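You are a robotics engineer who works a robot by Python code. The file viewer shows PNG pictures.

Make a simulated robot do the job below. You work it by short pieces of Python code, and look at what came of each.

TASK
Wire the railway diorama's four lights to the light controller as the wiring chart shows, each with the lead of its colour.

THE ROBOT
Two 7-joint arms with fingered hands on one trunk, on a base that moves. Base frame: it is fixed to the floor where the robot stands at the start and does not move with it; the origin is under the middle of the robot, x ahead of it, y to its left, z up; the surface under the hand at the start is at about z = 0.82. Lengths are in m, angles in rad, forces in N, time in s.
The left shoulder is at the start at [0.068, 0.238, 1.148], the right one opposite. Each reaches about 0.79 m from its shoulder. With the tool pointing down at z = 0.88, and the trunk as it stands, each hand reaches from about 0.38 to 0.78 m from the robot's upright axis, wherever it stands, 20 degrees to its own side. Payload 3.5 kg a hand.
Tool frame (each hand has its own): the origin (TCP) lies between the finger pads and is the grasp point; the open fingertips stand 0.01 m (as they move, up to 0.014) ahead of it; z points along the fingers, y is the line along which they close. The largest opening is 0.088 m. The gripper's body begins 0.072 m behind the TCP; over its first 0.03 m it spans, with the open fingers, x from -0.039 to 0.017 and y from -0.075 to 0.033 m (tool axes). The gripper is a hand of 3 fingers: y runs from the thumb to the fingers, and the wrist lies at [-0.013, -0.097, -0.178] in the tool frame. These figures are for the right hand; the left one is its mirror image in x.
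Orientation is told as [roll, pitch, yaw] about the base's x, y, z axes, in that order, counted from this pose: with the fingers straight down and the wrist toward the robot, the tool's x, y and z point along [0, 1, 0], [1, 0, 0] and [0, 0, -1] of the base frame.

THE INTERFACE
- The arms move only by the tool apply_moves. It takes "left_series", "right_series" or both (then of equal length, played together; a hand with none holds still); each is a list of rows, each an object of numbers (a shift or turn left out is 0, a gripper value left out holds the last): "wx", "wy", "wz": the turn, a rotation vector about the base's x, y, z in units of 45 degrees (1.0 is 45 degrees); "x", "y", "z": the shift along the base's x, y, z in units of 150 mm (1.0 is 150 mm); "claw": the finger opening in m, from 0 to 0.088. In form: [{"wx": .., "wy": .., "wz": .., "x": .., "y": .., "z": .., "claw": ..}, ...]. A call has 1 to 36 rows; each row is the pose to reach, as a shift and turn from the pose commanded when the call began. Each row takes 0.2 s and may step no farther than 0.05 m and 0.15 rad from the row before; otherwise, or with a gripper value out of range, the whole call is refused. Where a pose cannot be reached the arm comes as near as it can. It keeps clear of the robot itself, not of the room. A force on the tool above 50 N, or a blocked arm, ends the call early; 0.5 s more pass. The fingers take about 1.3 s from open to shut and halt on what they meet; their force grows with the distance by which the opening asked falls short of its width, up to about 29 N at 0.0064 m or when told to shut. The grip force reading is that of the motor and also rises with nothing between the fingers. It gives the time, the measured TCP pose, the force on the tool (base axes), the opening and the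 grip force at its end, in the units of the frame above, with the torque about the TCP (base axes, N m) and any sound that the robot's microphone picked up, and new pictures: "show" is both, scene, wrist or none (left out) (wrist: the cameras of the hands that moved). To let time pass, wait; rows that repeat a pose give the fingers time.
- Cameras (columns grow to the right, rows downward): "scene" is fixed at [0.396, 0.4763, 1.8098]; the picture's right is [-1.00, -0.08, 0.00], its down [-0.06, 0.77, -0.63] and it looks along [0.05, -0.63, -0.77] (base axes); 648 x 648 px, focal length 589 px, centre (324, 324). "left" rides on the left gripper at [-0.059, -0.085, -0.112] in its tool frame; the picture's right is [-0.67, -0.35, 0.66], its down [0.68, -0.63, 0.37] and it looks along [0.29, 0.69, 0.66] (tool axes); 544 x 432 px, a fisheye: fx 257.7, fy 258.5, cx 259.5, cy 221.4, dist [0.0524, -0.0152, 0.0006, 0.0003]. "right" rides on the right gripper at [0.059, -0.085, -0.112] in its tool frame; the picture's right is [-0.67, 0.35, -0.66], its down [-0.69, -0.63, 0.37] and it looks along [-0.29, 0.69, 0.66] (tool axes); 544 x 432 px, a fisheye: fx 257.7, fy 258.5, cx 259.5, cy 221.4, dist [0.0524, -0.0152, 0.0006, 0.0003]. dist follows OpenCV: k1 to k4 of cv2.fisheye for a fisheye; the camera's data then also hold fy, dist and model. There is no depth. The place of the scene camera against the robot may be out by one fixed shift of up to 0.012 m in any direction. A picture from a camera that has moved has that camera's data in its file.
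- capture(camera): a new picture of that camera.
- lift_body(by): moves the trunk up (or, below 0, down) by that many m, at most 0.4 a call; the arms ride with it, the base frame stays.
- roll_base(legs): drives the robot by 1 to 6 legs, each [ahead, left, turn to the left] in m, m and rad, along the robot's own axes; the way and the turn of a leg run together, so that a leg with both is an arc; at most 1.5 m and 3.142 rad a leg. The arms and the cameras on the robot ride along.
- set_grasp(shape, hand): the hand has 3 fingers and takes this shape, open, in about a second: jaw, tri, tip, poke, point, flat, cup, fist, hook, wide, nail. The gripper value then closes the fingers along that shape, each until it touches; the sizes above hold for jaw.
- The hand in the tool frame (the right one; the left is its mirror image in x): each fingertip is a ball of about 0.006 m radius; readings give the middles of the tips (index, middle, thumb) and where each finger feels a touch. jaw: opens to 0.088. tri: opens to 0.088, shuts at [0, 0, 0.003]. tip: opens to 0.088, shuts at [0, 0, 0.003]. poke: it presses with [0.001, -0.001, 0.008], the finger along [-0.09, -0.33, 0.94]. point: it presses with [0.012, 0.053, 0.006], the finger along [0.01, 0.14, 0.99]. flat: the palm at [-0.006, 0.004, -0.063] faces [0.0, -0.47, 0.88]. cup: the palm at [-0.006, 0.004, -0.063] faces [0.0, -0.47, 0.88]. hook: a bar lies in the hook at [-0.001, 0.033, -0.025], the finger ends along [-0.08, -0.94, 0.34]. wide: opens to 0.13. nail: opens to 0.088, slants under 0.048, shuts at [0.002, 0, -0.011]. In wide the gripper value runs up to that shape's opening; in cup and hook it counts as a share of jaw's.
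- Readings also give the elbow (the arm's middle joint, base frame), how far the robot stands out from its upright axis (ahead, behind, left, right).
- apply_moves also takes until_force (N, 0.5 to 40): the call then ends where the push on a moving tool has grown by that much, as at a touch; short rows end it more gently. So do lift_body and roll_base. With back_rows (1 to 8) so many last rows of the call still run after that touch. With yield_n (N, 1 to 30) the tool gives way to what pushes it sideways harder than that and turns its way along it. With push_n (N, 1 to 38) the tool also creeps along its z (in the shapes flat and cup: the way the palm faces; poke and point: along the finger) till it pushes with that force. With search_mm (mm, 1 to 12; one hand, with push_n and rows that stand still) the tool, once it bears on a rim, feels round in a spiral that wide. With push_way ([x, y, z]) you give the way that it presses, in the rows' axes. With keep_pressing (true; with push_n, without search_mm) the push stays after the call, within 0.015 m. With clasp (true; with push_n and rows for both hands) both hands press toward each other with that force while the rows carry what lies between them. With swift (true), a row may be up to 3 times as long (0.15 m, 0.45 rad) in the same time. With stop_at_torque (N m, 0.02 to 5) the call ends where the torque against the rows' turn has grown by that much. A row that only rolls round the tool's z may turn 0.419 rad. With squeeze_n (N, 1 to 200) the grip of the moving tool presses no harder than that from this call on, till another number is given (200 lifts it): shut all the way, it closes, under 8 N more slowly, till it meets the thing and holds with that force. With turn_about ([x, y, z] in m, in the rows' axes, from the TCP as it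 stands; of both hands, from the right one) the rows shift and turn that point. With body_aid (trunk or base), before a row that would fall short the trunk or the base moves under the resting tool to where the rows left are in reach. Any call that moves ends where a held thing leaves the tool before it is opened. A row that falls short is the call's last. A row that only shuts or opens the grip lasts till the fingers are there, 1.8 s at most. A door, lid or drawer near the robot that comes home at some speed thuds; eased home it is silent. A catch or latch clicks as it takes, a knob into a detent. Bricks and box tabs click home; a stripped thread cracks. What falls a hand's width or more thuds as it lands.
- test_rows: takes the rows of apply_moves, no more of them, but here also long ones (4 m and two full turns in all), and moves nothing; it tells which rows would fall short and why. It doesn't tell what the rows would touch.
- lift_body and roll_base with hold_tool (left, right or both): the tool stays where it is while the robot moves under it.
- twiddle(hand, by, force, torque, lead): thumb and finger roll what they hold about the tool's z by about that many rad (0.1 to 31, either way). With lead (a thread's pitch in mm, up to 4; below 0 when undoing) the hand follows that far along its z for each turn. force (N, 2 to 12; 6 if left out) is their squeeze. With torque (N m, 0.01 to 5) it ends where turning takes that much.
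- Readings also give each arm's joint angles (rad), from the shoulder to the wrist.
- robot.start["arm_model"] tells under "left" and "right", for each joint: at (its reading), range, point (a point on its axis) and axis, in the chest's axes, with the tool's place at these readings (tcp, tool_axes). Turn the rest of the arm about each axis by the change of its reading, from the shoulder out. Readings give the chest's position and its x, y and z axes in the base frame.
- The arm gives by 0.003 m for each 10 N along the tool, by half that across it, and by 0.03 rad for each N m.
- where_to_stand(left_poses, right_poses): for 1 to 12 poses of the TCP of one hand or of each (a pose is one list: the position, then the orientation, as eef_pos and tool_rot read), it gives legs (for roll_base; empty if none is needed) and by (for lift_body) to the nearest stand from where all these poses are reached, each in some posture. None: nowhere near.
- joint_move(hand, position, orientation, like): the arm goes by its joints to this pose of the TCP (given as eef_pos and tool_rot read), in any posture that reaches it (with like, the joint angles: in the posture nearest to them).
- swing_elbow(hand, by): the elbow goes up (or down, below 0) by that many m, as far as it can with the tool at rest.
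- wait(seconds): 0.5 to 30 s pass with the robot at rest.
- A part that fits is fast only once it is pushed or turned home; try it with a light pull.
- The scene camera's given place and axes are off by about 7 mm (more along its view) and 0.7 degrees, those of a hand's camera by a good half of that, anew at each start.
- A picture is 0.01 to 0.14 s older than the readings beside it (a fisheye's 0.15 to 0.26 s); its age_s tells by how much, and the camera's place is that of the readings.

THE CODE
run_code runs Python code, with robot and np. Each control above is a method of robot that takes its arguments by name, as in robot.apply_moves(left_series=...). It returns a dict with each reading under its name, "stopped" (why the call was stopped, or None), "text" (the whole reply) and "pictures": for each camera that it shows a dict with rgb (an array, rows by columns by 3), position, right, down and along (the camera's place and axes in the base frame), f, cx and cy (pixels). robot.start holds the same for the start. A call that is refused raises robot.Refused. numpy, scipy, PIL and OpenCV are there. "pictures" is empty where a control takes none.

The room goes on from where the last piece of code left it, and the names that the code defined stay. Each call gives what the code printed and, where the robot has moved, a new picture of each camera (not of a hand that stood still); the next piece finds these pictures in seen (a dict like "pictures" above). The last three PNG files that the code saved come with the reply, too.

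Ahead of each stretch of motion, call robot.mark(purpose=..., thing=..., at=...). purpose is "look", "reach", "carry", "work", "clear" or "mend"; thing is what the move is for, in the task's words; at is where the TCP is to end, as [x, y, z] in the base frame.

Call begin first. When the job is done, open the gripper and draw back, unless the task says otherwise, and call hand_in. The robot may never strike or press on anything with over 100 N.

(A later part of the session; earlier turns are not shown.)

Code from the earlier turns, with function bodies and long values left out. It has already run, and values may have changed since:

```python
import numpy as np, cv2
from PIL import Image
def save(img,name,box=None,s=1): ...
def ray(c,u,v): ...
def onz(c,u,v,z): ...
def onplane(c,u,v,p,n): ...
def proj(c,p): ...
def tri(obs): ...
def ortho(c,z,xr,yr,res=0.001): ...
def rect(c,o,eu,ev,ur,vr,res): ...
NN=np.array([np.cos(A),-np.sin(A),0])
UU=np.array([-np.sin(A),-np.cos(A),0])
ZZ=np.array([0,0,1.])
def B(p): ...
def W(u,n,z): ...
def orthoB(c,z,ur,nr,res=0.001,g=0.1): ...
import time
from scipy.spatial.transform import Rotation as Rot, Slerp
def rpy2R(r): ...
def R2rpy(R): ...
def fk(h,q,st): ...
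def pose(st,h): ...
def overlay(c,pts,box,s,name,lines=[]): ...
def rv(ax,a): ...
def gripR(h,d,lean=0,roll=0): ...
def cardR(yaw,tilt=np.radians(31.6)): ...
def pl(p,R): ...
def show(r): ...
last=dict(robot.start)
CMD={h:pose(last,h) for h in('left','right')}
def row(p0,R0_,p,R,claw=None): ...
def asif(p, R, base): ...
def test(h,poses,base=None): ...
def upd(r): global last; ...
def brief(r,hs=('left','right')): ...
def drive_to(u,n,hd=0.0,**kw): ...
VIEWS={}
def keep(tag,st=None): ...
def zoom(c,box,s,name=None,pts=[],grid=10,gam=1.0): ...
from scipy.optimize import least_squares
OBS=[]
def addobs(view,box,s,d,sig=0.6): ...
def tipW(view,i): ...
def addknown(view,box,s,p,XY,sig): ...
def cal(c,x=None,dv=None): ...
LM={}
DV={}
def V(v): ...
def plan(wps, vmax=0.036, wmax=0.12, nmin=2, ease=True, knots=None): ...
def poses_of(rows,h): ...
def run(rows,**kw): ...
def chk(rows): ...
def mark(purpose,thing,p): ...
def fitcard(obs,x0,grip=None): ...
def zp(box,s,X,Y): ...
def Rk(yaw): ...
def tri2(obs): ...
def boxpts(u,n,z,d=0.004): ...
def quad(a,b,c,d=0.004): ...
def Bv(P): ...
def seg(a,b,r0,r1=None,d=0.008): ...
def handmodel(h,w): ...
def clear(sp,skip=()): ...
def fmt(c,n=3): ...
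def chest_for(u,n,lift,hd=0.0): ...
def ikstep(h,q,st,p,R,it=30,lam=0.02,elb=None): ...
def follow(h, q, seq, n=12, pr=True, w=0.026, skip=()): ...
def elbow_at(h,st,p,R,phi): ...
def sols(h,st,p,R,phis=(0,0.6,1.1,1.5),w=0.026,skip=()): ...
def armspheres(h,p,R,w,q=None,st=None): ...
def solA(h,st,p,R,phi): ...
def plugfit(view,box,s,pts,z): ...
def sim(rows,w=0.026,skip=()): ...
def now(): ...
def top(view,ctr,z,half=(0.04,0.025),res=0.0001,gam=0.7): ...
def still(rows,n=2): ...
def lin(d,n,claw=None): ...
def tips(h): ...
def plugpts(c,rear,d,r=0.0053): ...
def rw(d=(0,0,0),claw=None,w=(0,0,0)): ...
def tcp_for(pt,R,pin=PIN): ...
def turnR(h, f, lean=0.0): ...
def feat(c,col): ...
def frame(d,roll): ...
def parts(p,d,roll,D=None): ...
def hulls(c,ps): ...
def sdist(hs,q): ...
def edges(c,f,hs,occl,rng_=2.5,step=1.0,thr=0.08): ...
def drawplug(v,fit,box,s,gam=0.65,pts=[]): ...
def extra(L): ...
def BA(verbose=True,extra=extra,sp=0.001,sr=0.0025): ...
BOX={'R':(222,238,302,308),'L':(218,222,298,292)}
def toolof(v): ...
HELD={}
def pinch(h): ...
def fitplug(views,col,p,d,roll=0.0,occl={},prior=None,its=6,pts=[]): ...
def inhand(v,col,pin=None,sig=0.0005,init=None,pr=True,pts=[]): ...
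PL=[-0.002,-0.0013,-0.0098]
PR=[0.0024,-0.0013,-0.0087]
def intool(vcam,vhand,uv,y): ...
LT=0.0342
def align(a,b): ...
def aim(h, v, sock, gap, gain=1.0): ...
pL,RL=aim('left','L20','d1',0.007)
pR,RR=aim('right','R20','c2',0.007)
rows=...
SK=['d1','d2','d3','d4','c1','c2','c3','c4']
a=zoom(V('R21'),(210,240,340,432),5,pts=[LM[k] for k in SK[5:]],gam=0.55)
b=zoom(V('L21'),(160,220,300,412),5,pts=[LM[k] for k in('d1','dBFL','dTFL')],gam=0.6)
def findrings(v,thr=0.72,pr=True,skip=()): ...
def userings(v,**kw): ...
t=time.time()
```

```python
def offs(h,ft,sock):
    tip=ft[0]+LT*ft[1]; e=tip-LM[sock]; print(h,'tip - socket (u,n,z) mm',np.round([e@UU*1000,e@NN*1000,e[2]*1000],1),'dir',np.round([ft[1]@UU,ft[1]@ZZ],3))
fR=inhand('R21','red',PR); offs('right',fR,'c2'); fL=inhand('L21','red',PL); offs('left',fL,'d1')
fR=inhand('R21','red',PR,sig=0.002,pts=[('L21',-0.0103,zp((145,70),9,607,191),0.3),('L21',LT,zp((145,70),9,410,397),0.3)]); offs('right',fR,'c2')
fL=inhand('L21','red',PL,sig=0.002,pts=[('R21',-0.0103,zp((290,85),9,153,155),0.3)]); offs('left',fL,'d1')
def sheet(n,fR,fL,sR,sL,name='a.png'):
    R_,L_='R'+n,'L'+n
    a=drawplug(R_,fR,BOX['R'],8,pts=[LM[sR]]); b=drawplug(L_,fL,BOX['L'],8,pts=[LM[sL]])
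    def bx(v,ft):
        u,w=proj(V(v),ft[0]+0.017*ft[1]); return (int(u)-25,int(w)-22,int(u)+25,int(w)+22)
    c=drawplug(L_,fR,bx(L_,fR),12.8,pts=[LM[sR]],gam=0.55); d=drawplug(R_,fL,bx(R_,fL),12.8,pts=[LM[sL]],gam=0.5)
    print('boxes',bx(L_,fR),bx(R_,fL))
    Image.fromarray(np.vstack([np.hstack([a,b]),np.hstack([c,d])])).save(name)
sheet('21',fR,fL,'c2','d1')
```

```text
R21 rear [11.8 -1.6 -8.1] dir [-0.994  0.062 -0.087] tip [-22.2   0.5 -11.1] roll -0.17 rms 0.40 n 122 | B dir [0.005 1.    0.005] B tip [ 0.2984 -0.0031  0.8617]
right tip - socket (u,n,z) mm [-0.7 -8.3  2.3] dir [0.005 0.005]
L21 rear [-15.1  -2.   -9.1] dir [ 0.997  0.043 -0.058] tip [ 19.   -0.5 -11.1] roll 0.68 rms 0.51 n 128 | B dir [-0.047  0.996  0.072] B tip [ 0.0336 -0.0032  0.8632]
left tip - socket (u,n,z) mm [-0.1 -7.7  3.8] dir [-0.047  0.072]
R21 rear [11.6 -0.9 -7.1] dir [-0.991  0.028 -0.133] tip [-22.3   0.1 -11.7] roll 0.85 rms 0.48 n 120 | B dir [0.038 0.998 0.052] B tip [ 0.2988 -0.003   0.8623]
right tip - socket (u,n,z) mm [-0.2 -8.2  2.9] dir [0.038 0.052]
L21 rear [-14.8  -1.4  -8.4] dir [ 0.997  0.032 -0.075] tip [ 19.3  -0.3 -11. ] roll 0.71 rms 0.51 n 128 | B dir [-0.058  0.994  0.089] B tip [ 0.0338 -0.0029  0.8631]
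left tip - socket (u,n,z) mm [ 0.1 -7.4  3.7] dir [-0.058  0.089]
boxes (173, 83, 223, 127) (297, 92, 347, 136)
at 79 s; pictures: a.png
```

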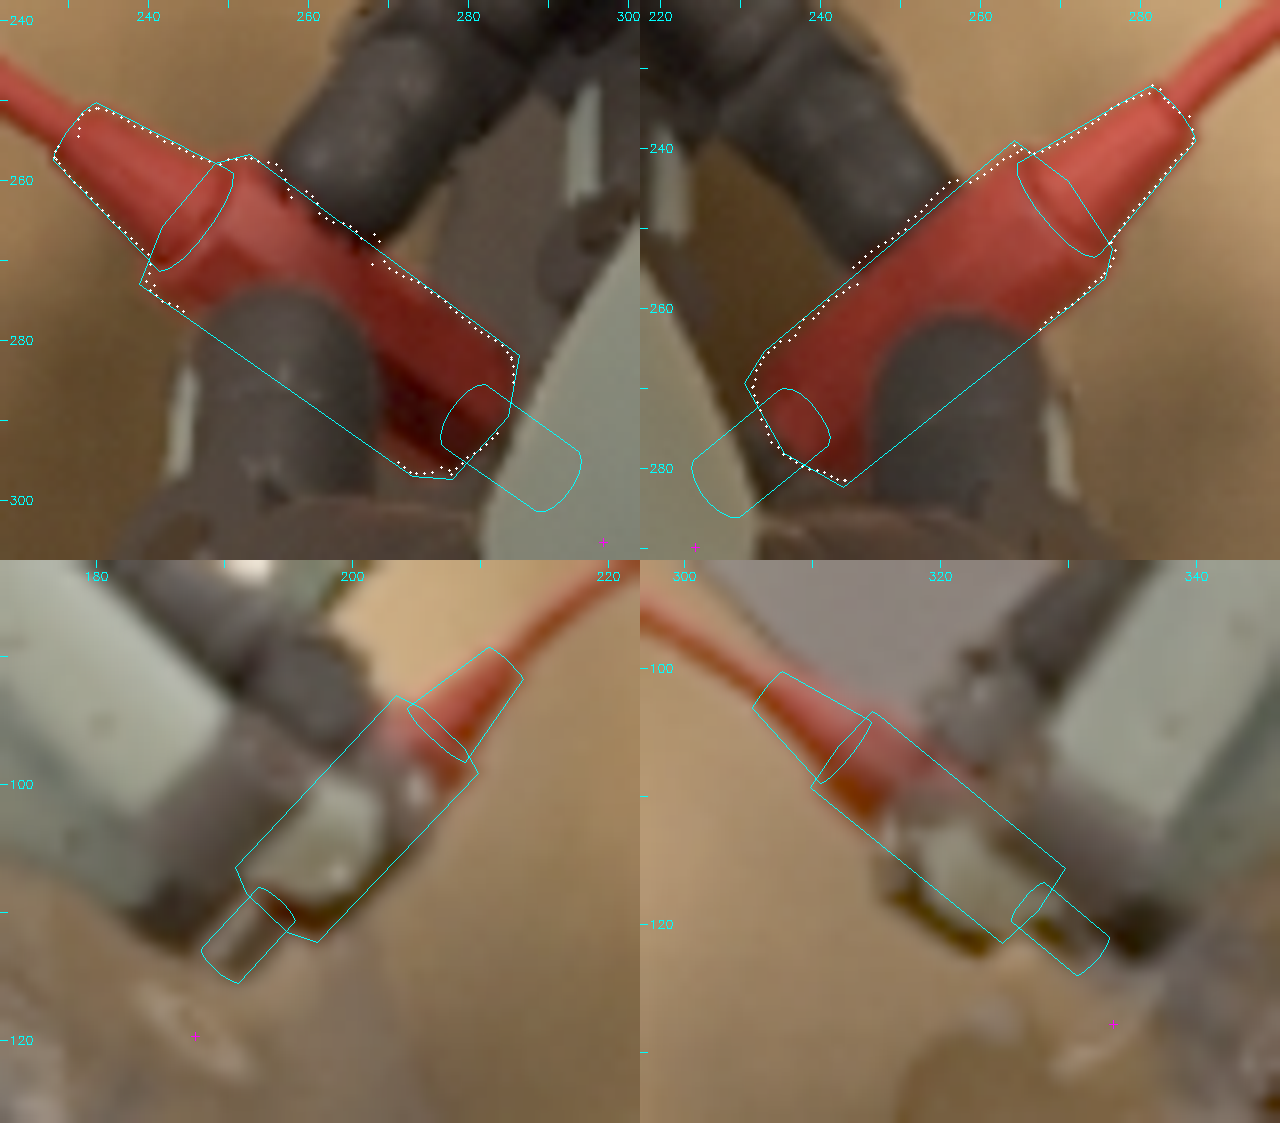

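```python
pL,RL=aim('left','L21','d1',0.003); pR,RR=aim('right','R21','c2',0.003); print(B(pL),B(pR),R2rpy(RL),R2rpy(RR))
rows=still(plan({'left':[(pL,RL,None)],'right':[(pR,RR,None)]},vmax=0.003,wmax=0.04),1)
mark('work','red lead into FIRE and FLICKER',pL+0.012*NN); r=run(rows); tips('left'); tips('right')
```

```text
[ 0.0349 -0.0191  0.8501] [ 0.2979 -0.0214  0.8518] [-0.0749  0.0003 -1.7723] [0.1337 0.0014 1.3112]
t 81.0 stopped: None | base [ 0.096  -0.4696] -0.003 chest [-0.0076, -0.0962, 1.1443]
  left B [ 0.0338 -0.0176  0.8484] rot [-0.079, 0.003, -1.772] F [-0.2, 0.1, 0.1] T [0.03, 0.01, 0.0] w 0.006 g 14.5 elb [-0.2859 -0.1318  1.1517] q [1.527, 0.925, -1.653, 1.735, 2.229, -0.719, -0.543]
  right B [ 0.2977 -0.0217  0.8503] rot [0.133, 0.005, 1.305] F [0.2, 0.5, -1.4] T [0.02, -0.01, -0.02] w 0.0039 g 13.9 elb [ 0.5382 -0.2414  0.99  ] q [0.7, 0.876, -0.476, 1.696, 2.143, -1.745, -0.323]
  >> left joints allow a turn about the tool's z of: [4.014, -0.349]
  >> right joints allow a turn about the tool's z of: [2.269, -1.222]
   left tips [[-0.0028, 0.0066, -0.0108], [0.0082, -0.0018, -0.0493], [-0.0019, -0.0115, -0.0113]] touch [[-0.0022, 0.0043, -0.0102], None, [-0.0017, -0.0076, -0.0111]]
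   right tips [[0.0023, 0.0067, -0.0097], [-0.0066, -0.0021, -0.0487], [0.0004, -0.0109, -0.0127]] touch [[0.0021, 0.0035, -0.0097], None, [0.0011, -0.0068, -0.0079]]
at 81 s; pictures: scene, right, left
```

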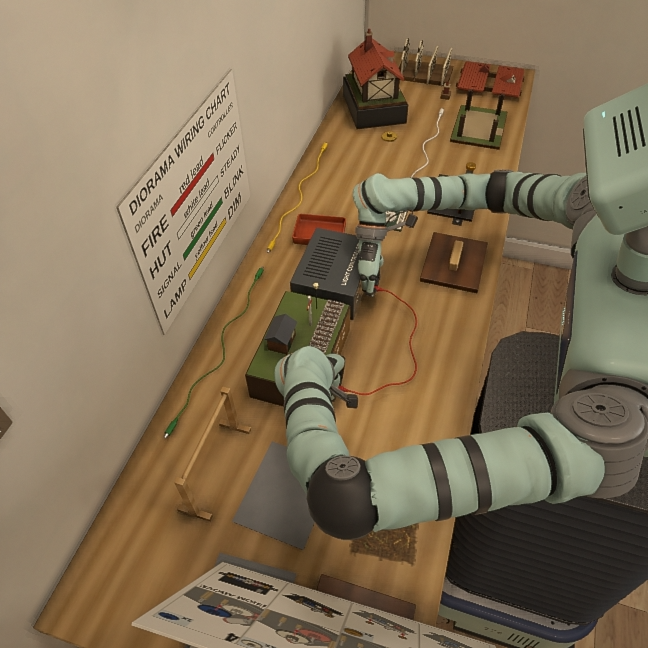

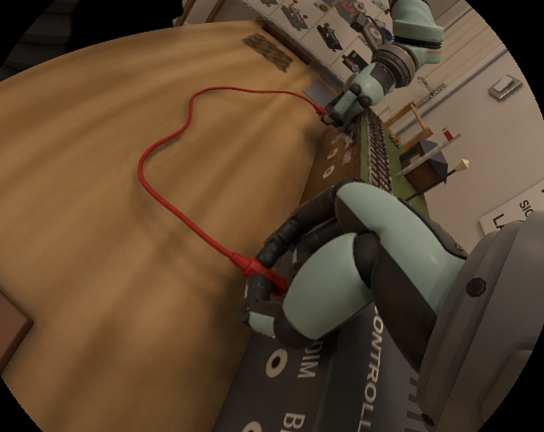

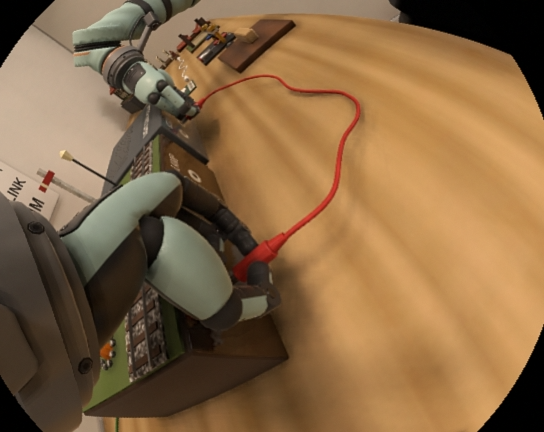

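```python
def locate(v,sp=0.0012,sr=0.0025,thr=0.8,more=[],pr=False):
    DV.pop(v,None)
    for it in range(2):
        o=findrings(v,thr=thr,pr=pr and it==1); ob=[(LM[k],uv,0.25) for k,uv in o.items()]+more
        def f(x):
            c=cal(VIEWS[v],None,x); return np.concatenate([(proj(c,p)-uv)/s for p,uv,s in ob]+[x/np.array([sp]*3+[sr]*3)])
        s=least_squares(f,np.zeros(6),loss='soft_l1',x_scale=1e-3); DV[v]=s.x
    print(v,list(o),'dv',np.round(s.x*1000,1),'res',np.round(s.fun[:-6]*0.25,1))
keep('22'); locate('R22'); locate('L22')
fR=inhand('R22','red',np.array(PR)+[0,0.0007,0.001]); offs('right',fR,'c2'); fL=inhand('L22','red',np.array(PL)+[0,0.0004,0.0004]); offs('left',fL,'d1')
sheet('22',fR,fL,'c2','d1')
```

```text
R22 ['d3', 'd4', 'c3'] dv [ 0.1 -0.2  0.5  1.4 -0.3 -1.7] res [-0.   0.   0.1 -0.  -0.  -0. ]
L22 ['d4', 'c1'] dv [-1.2  0.8  0.  -1.6  0.3 -2.1] res [ 0.1  0.2 -0.  -0.6]
R22 rear [10.2 -1.8 -6.8] dir [-0.991  0.101 -0.089] tip [-23.7   1.7  -9.8] roll 0.76 rms 0.37 n 117 | B dir [-0.066  0.997 -0.043] B tip [0.297  0.0032 0.8574]
right tip - socket (u,n,z) mm [-2.  -1.9 -2. ] dir [-0.066 -0.043]
L22 rear [-12.3  -1.2  -8.9] dir [ 0.998  0.013 -0.066] tip [ 21.8  -0.7 -11.1] roll 0.01 rms 0.61 n 122 | B dir [-0.015  1.    -0.013] B tip [0.0319 0.0037 0.8578]
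left tip - socket (u,n,z) mm [-1.8 -0.8 -1.6] dir [-0.015 -0.013]
boxes (165, 91, 215, 135) (302, 96, 352, 140)
at 81 s; pictures: a.png
```

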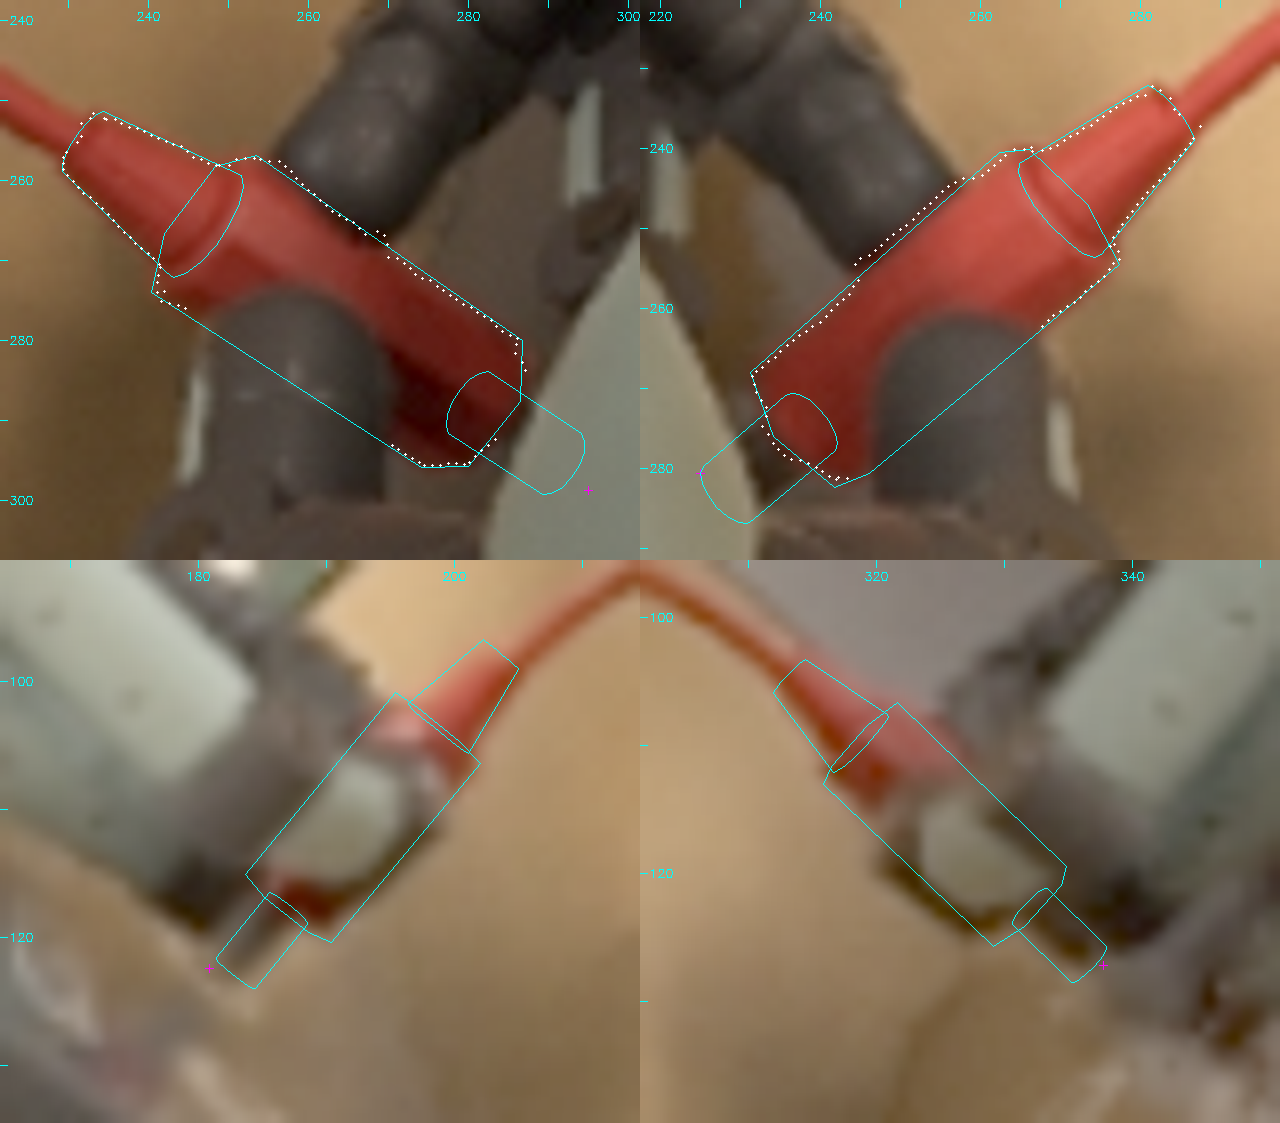

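```python
a=zoom(V('L22'),(240,320,310,390),9,pts=[LM['dBFL']],gam=0.6); b=zoom(V('L22'),(150,105,220,195),7,pts=[LM[k] for k in('c1','c2','d4','cBFL','dBFR')],gam=0.6)
Image.fromarray(np.hstack([a,b])).save('a.png')
a=zoom(V('R22'),(230,330,320,432),7,pts=[LM['c3'],LM['c4']],gam=0.6); b=zoom(V('R22'),(300,100,390,202),7,pts=[LM[k] for k in('d1','d2','d3','d4','dBFL')],gam=0.5)
Image.fromarray(np.hstack([a,b])).save('b.png')
```

```text
at 81 s; pictures: a.png, b.png
```

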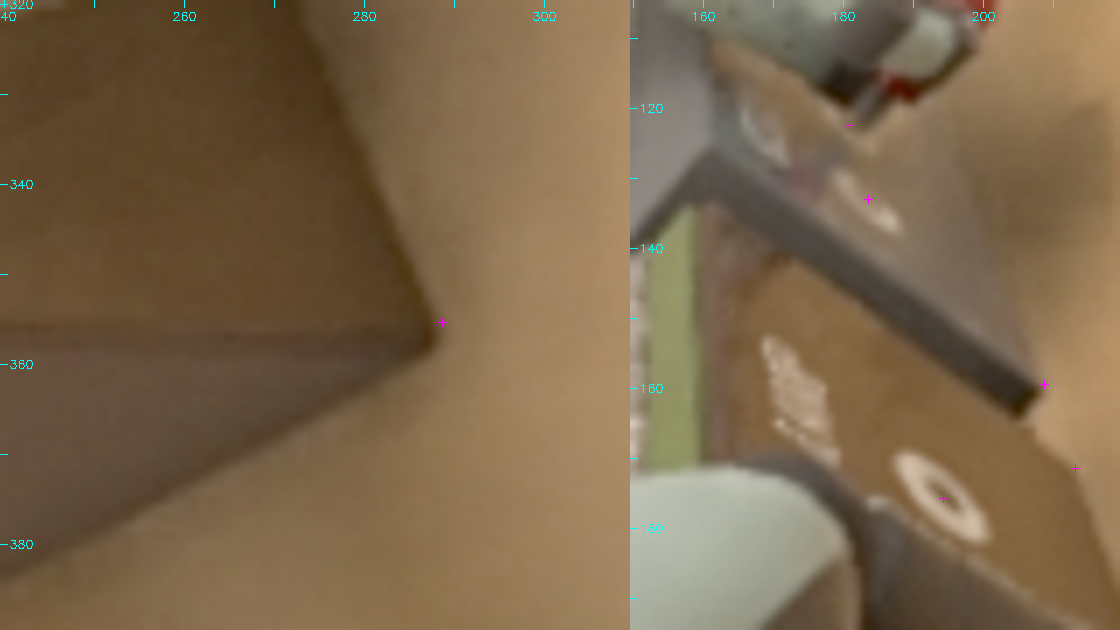

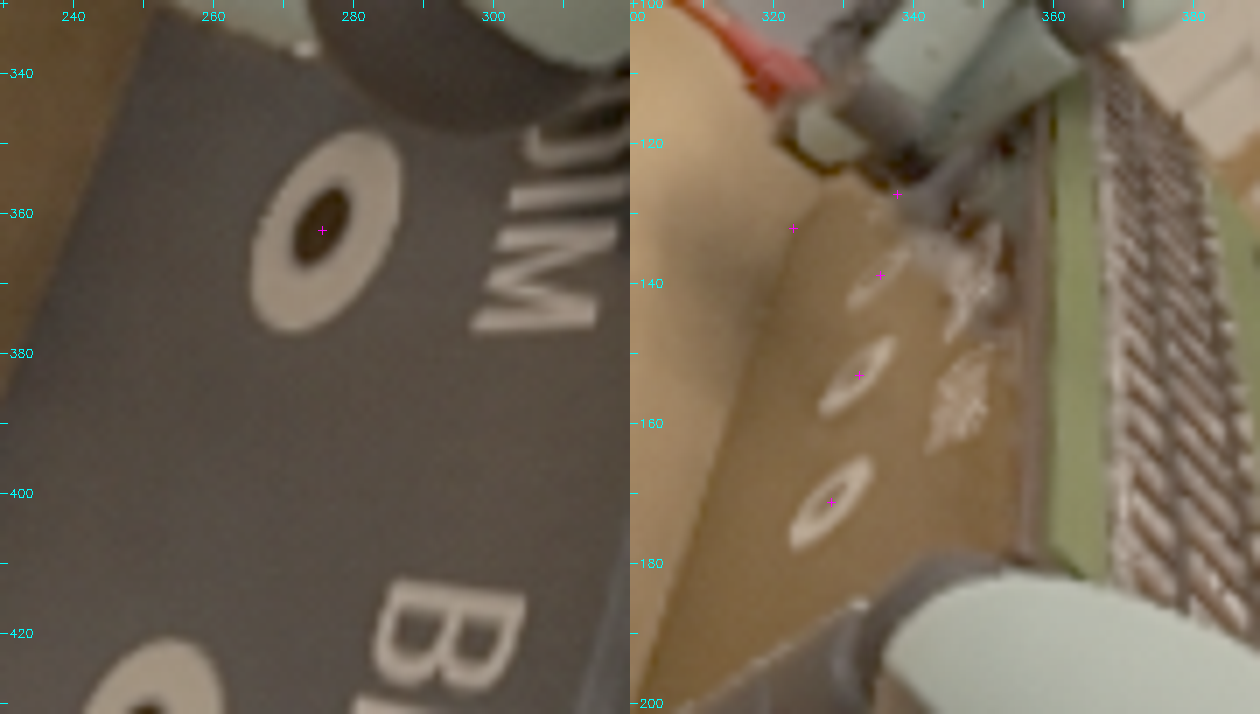

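```python
locate('L22',more=[(LM['dBFL'],np.array(zp((240,320),9,438,347)),0.3)],thr=0.78)
locate('R22',thr=0.7)
fR=inhand('R22','red',PR,sig=0.0015,pts=[('L22',-0.0103,zp((165,91),12.8,503,93),0.3),('L22',LT,zp((165,91),12.8,228,395),0.3)]); offs('right',fR,'c2')
fL=inhand('L22','red',PL,sig=0.0015,pts=[('R22',-0.0103,zp((302,96),12.8,150,118),0.3)]); offs('left',fL,'d1')
sheet('22',fR,fL,'c2','d1')
```

```text
L22 ['d4'] dv [-1.7 -1.  -1.  -0.8  0.9  4.1] res [-0.1  0.1  0.1 -0.1]
R22 ['d2', 'd3', 'd4', 'c3'] dv [ 0.1 -0.2  0.5  0.7 -0.2 -1.5] res [-0.2  0.1  0.2 -0.   0.2 -0.  -0.1 -0. ]
R22 rear [10.1 -1.6 -6.4] dir [-0.989  0.08  -0.125] tip [-23.7   1.1 -10.7] roll -0.29 rms 0.49 n 115 | B dir [-0.044  0.999 -0.008] B tip [0.2976 0.0033 0.8583]
right tip - socket (u,n,z) mm [-1.5 -1.8 -1.2] dir [-0.044 -0.008]
L22 rear [-12.5  -1.8  -9.6] dir [ 0.999  0.036 -0.037] tip [ 21.6  -0.5 -10.9] roll -0.01 rms 0.62 n 125 | B dir [ 0.001  0.999 -0.042] B tip [0.0338 0.0034 0.8565]
left tip - socket (u,n,z) mm [ 0.  -1.1 -2.9] dir [ 0.001 -0.042]
boxes (165, 90, 215, 134) (302, 96, 352, 140)
at 81 s; pictures: a.png
```

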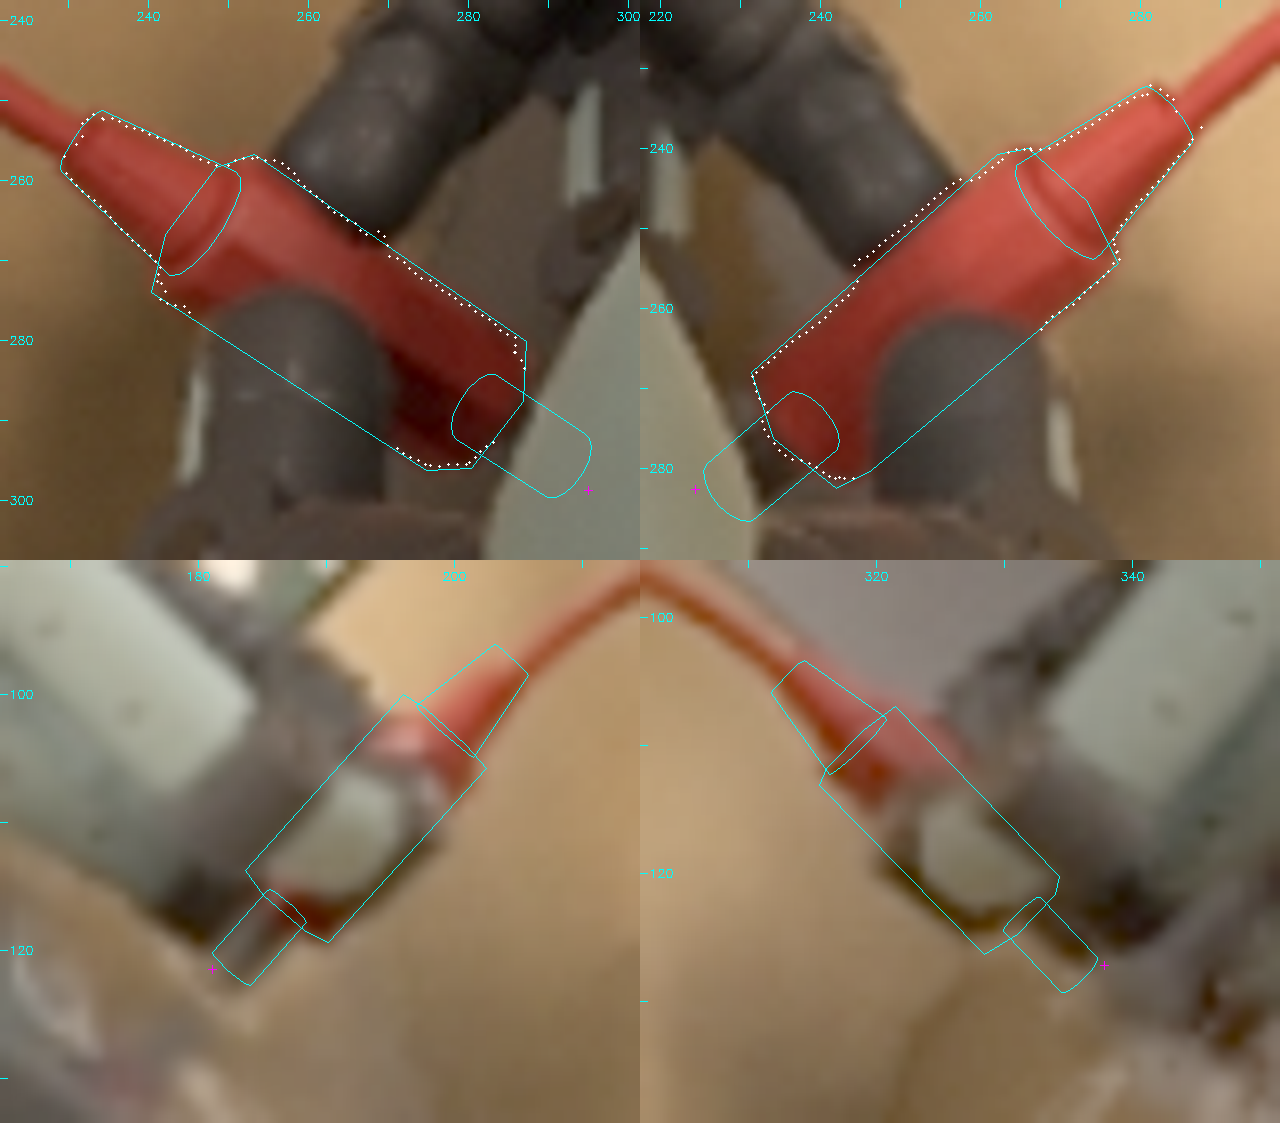

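```python
def FB(h): 
    f=np.array(last[h+'_ft_force']); return np.round([f@UU,f@NN,f[2]],1)
c0=0.0012*UU+0.0011*ZZ
rr=[rw(c0),rw(c0)]+[rw(c0+NN*0.001*i) for i in range(1,12)]
p0=CMD['right'][0].copy()
r=run({'right_series':rr},until_force=5); tips('right'); print('moved',B(CMD['right'][0])-B(p0),FB('right'))
```

```text
t 83.5 stopped: stopped in row 10 (right hand): the force on the tool changed by as much as was asked; the commanded pose now lies on the row's line, as far along as the tool got | base [ 0.096  -0.4696] -0.003 chest [-0.0081, -0.0959, 1.1443]
  right B [ 0.2999 -0.0183  0.851 ] rot [0.133, 0.005, 1.305] F [-2.3, 1.6, 0.3] T [-0.01, -0.03, -0.02] w 0.0039 g 13.5 elb [ 0.5356 -0.237   0.991 ] q [0.71, 0.876, -0.478, 1.677, 2.15, -1.751, -0.33]
  >> right joints allow a turn about the tool's z of: [2.269, -1.222]
  >> stopped in row 10 (right hand): the force on the tool changed by as much as was asked; the commanded pose now lies on the row's line, as far along as the tool got
   right tips [[0.0023, 0.0067, -0.0097], [-0.0066, -0.0021, -0.0487], [0.0004, -0.0109, -0.0127]] touch [[0.002, 0.0043, -0.0085], [-0.0115, 0.0245, -0.0404], [0.0017, -0.0067, -0.0075]]
moved [0.0023 0.0034 0.0007] [-1.  -2.6  0.3]
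at 83 s; pictures: scene, right
```

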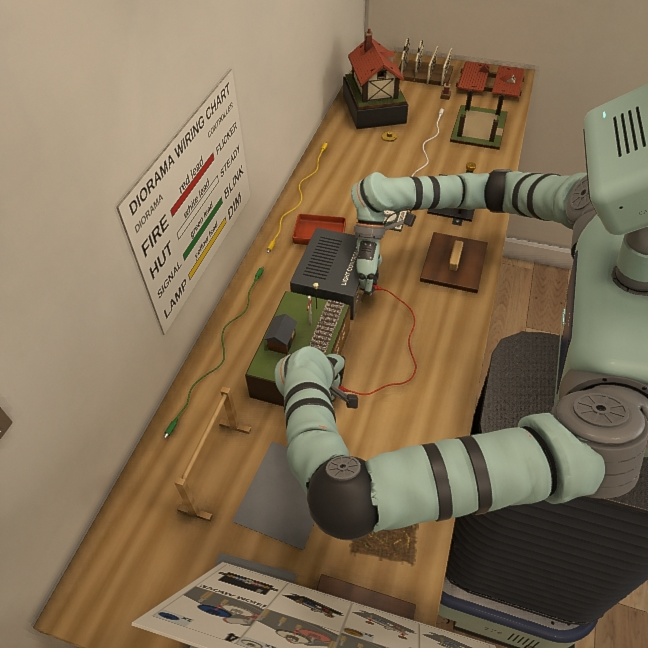

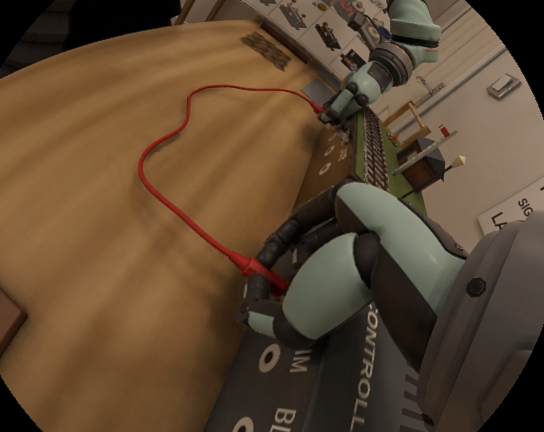

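```python
def grab(tag,cams=('left','right')):
    for k in cams:
        r=robot.capture(camera=k); c=dict(r['pictures'][k]); c['cam']=k
        if k!='scene':
            st=r if k+'_eef_pos' in r else last
            c['tcp'],c['R']=pose(st,k); c['tips']=np.array(st[k+'_fingertips'])
        VIEWS[k[0].upper()+tag]=c
    return r
r_=grab('23'); print([k for k in r_.keys()][:8])
locate('R23',thr=0.7); locate('L23',thr=0.75)
fR=inhand('R23','red',PR,sig=0.001); offs('right',fR,'c2')
a=drawplug('R23',fR,BOX['R'],8,pts=[LM['c2']]); b=zoom(V('L23'),(155,92,205,136),12.8,gam=0.55,pts=[LM['c2']])[:560]; c=zoom(V('L22'),(155,92,205,136),12.8,gam=0.55)[:560]
Image.fromarray(np.hstack([a,b,c])).save('a.png')
```

```text
['stopped', 'text', 'taken', 'pictures']
R23 ['d2', 'd3', 'd4', 'c3'] dv [ 0.7 -0.5 -1.3 -0.1  0.1 -1.8] res [ 0.1 -0.  -0.1  0.1  0.1  0.  -0.  -0. ]
L23 ['d4', 'c1'] dv [-0.2  1.6 -0.4 -1.3  0.3 -1.5] res [ 0.1  0.3 -0.  -0.6]
R23 rear [10.7 -0.7 -9.1] dir [-0.992  0.089 -0.094] tip [-23.2   2.3 -12.3] roll 0.77 rms 0.40 n 124 | B dir [-0.054  0.998 -0.039] B tip [0.2988 0.0072 0.8588]
right tip - socket (u,n,z) mm [-0.2  2.  -0.6] dir [-0.054 -0.039]
at 83 s; pictures: a.png
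```

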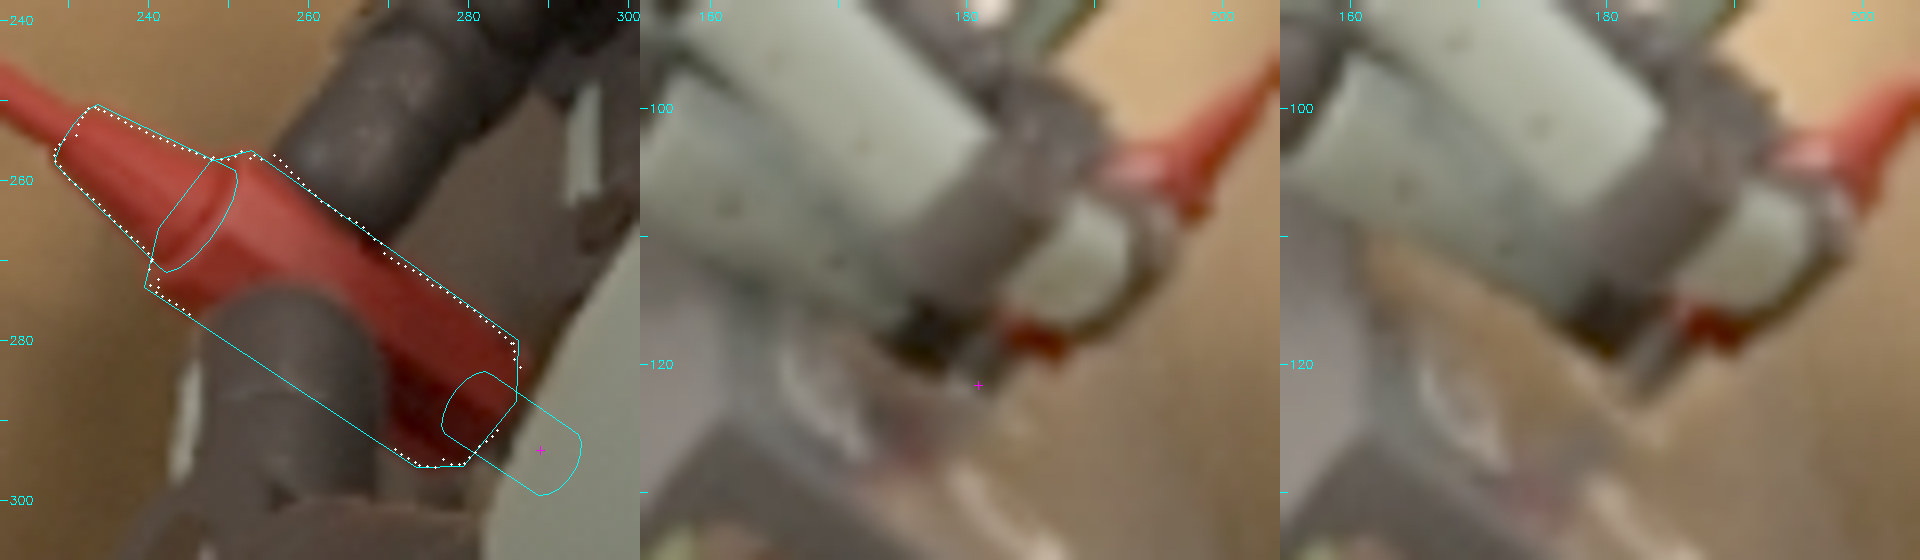

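```python
def pivot_rows(h,pin,angs,advs,claw=0.0):
    p,R=CMD[h]; c=p+R@np.array(pin); out=[]
    for a,s in zip(angs,advs):
        Q=rv(UU,a)   # a>0: wrist toward the robot
        out.append(row(p,R,c+Q@(p-c)+s*NN,Q@R,claw))
    return out
print((rv(UU,0.3)@ZZ)@NN)
p0=CMD['right'][0].copy()
rr=pivot_rows('right',PR,np.arange(1,9)*0.045,[0.001,0.002,0.003,0.004,0.0045,0.005,0.005,0.005])
r=run({'right_series':rr},until_force=8,squeeze_n=8); tips('right'); print('moved',B(CMD['right'][0])-B(p0),FB('right'))
grab('24'); locate('R24',thr=0.7); locate('L24',thr=0.75)
fR=inhand('R24','red',PR,sig=0.001,init=(np.array([0.010,-0.001,-0.0105]),np.array([-0.97,0.07,0.22]))); offs('right',fR,'c2')
a=drawplug('R24',fR,BOX['R'],8,pts=[LM['c2']]); b=drawplug('L24',fR,(155,92,205,136),12.8,gam=0.55,pts=[LM['c2']])[:560]
Image.fromarray(np.hstack([a,b])).save('a.png')
```

```text
-0.2955202066613396
t 85.5 stopped: None | base [ 0.096  -0.4696] -0.003 chest [-0.008, -0.0962, 1.1448]
  right B [ 0.2991 -0.0095  0.8525] rot [-0.229, -0.009, 1.308] F [-6.3, 1.4, -2.0] T [0.01, -0.02, -0.04] w 0.0038 g 8.2 elb [ 0.5441 -0.2781  0.9587] q [0.517, 0.85, -0.321, 1.913, 1.808, -1.546, -0.513]
  >> right joints allow a turn about the tool's z of: [2.269, -3.84]
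   right tips [[0.0034, 0.0084, -0.0093], [-0.0066, -0.0021, -0.0487], [0.0023, -0.012, -0.012]] touch [[0.0008, 0.0037, -0.007], None, [0.0009, -0.0069, -0.0064]]
moved [-0.0009  0.0088  0.0015] [ 0.1 -6.5 -2. ]
R24 ['d2', 'd3', 'd4', 'c3'] dv [ 0.9  0.3 -1.   0.9 -0.1 -1.7] res [ 0.2 -0.  -0.   0.  -0.1  0.1 -0.  -0. ]
L24 ['c1'] dv [ 0.3 -0.2  0.5 -0.5  0.1  0.3] res [-0. -0.]
R24 rear [ 14.3  -2.1 -11.1] dir [-0.978  0.071  0.196] tip [-19.1   0.4  -4.4] roll 0.50 rms 0.45 n 112 | B dir [-0.039  0.999  0.032] B tip [0.2989 0.0089 0.8601]
right tip - socket (u,n,z) mm [-0.2  3.8  0.7] dir [-0.039  0.032]
at 85 s; pictures: scene, right, a.png
```

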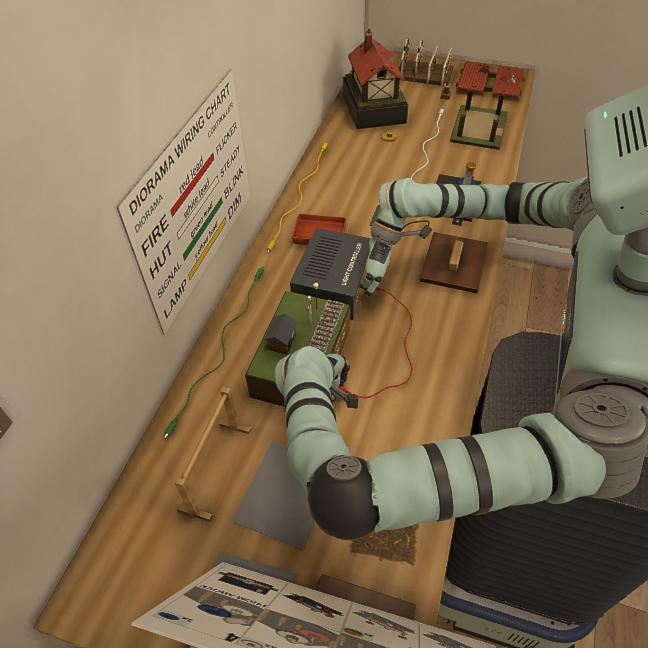

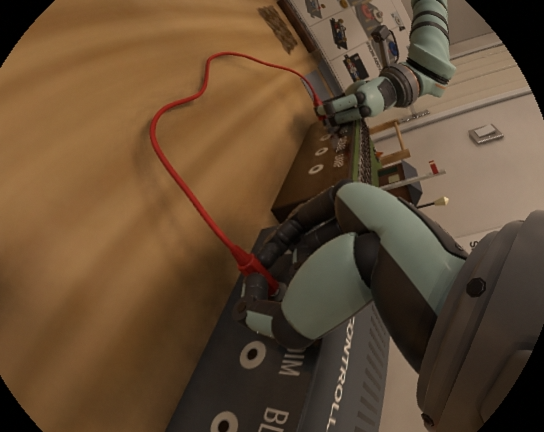

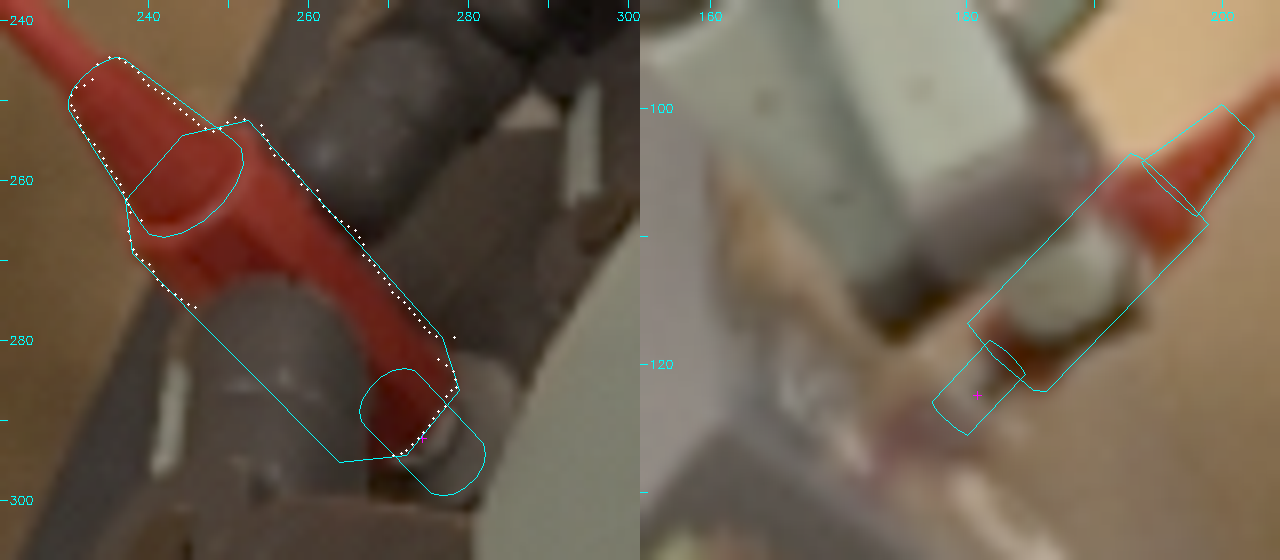

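```python
p0=CMD['right'][0].copy()
rr=[rw(claw=0),rw(claw=0)]+pivot_rows('right',PR,[0.03,0.06,0.09,0.12,0.12,0.12,0.12,0.12],np.arange(1,9)*0.001)
r=run({'right_series':rr},until_force=13,squeeze_n=26); tips('right'); print('moved',B(CMD['right'][0])-B(p0),FB('right'))
grab('25'); locate('R25',thr=0.7); locate('L25',thr=0.72)
fR=inhand('R25','red',PR,sig=0.001,init=(np.array([0.0145,-0.002,-0.0125]),np.array([-0.95,0.07,0.3]))); offs('right',fR,'c2')
a=drawplug('R25',fR,BOX['R'],8,pts=[LM['c2']]); b=zoom(V('L25'),(155,92,205,136),12.8,gam=0.55,pts=[LM['c2']])[:560]
Image.fromarray(np.hstack([a,b])).save('a.png')
```

```text
t 87.8 stopped: None | base [ 0.0961 -0.4697] -0.003 chest [-0.0099, -0.0957, 1.1449]
  right B [ 0.3001 -0.0042  0.854 ] rot [-0.345, -0.015, 1.309] F [-14.0, 3.2, -2.4] T [0.02, -0.04, -0.05] w 0.0017 g 26.0 elb [ 0.5374 -0.2939  0.9497] q [0.461, 0.822, -0.279, 1.958, 1.7, -1.478, -0.593]
  >> right joints allow a turn about the tool's z of: [1.92, -3.84]
  >> heard: snap
   right tips [[0.0034, 0.0084, -0.0093], [-0.0075, -0.0022, -0.051], [0.0023, -0.0104, -0.0106]] touch [[0.0007, 0.0038, -0.0062], None, [0.0001, -0.0065, -0.0066]]
moved [0.001  0.0053 0.0015] [  0.1 -14.4  -2.4]
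R25 ['d2', 'd3', 'd4', 'c3'] dv [ 0.8 -0.2  0.2  0.1 -0.  -0.6] res [-0.4  0.   0.2 -0.1  0.1  0.1 -0.  -0. ]
L25 ['d4', 'c1'] dv [ 0.1  1.  -0.4 -0.5  0.1 -1.5] res [-0.   0.2  0.  -0.3]
R25 rear [ 16.2  -2.  -13.4] dir [-0.944  0.057  0.325] tip [-16.1  -0.   -2.3] roll 0.87 rms 0.58 n 104 | B dir [-0.026  1.     0.014] B tip [0.3007 0.0109 0.8618]
right tip - socket (u,n,z) mm [1.6 5.7 2.4] dir [-0.026  0.014]
at 88 s; pictures: scene, right, a.png
```

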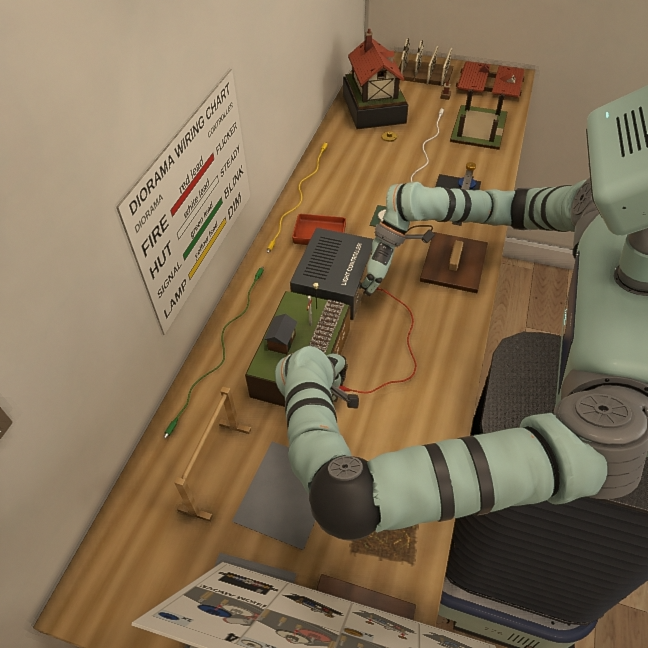

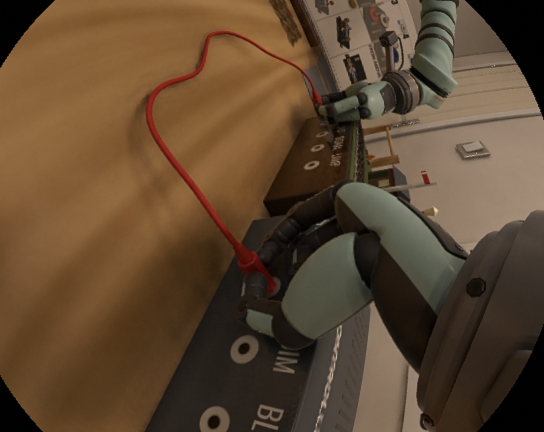

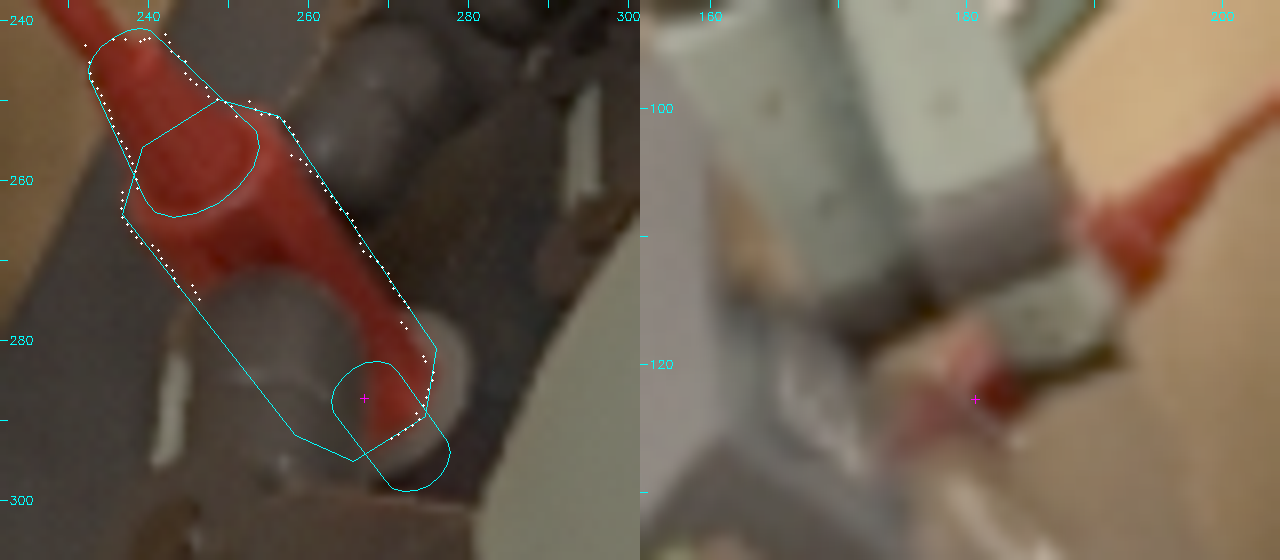

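```python
r=run({'right_series':[rw(-0.0015*NN),rw(-0.003*NN),rw(-0.003*NN),rw(-0.003*NN)]}); print(FB('right'))
grab('26'); locate('R26',thr=0.7)
a=zoom(V('L26'),(240,320,310,390),9,gam=0.6); b=zoom(V('R26'),(300,85,363,148),10,gam=0.5,pts=[LM['d1'],LM['d2']]); Image.fromarray(np.hstack([a,b])).save('a.png')
```

```text
t 88.9 stopped: None | base [ 0.096  -0.4696] -0.003 chest [-0.0091, -0.0958, 1.1437]
  right B [ 0.2999 -0.0047  0.8539] rot [-0.345, -0.015, 1.309] F [-8.3, 1.5, -1.0] T [0.03, -0.02, -0.03] w 0.0016 g 26.1 elb [ 0.5412 -0.2931  0.9483] q [0.452, 0.81, -0.265, 1.965, 1.696, -1.496, -0.59]
  >> right joints allow a turn about the tool's z of: [1.92, -3.84]
[ 0.4 -8.4 -1. ]
R26 ['d2', 'd3', 'd4', 'c3'] dv [ 1.9 -1.  -0.3  1.4 -0.3 -2.2] res [-0.1 -0.   0.2 -0.   0.   0.2 -0.  -0. ]
at 89 s; pictures: scene, a.png
```

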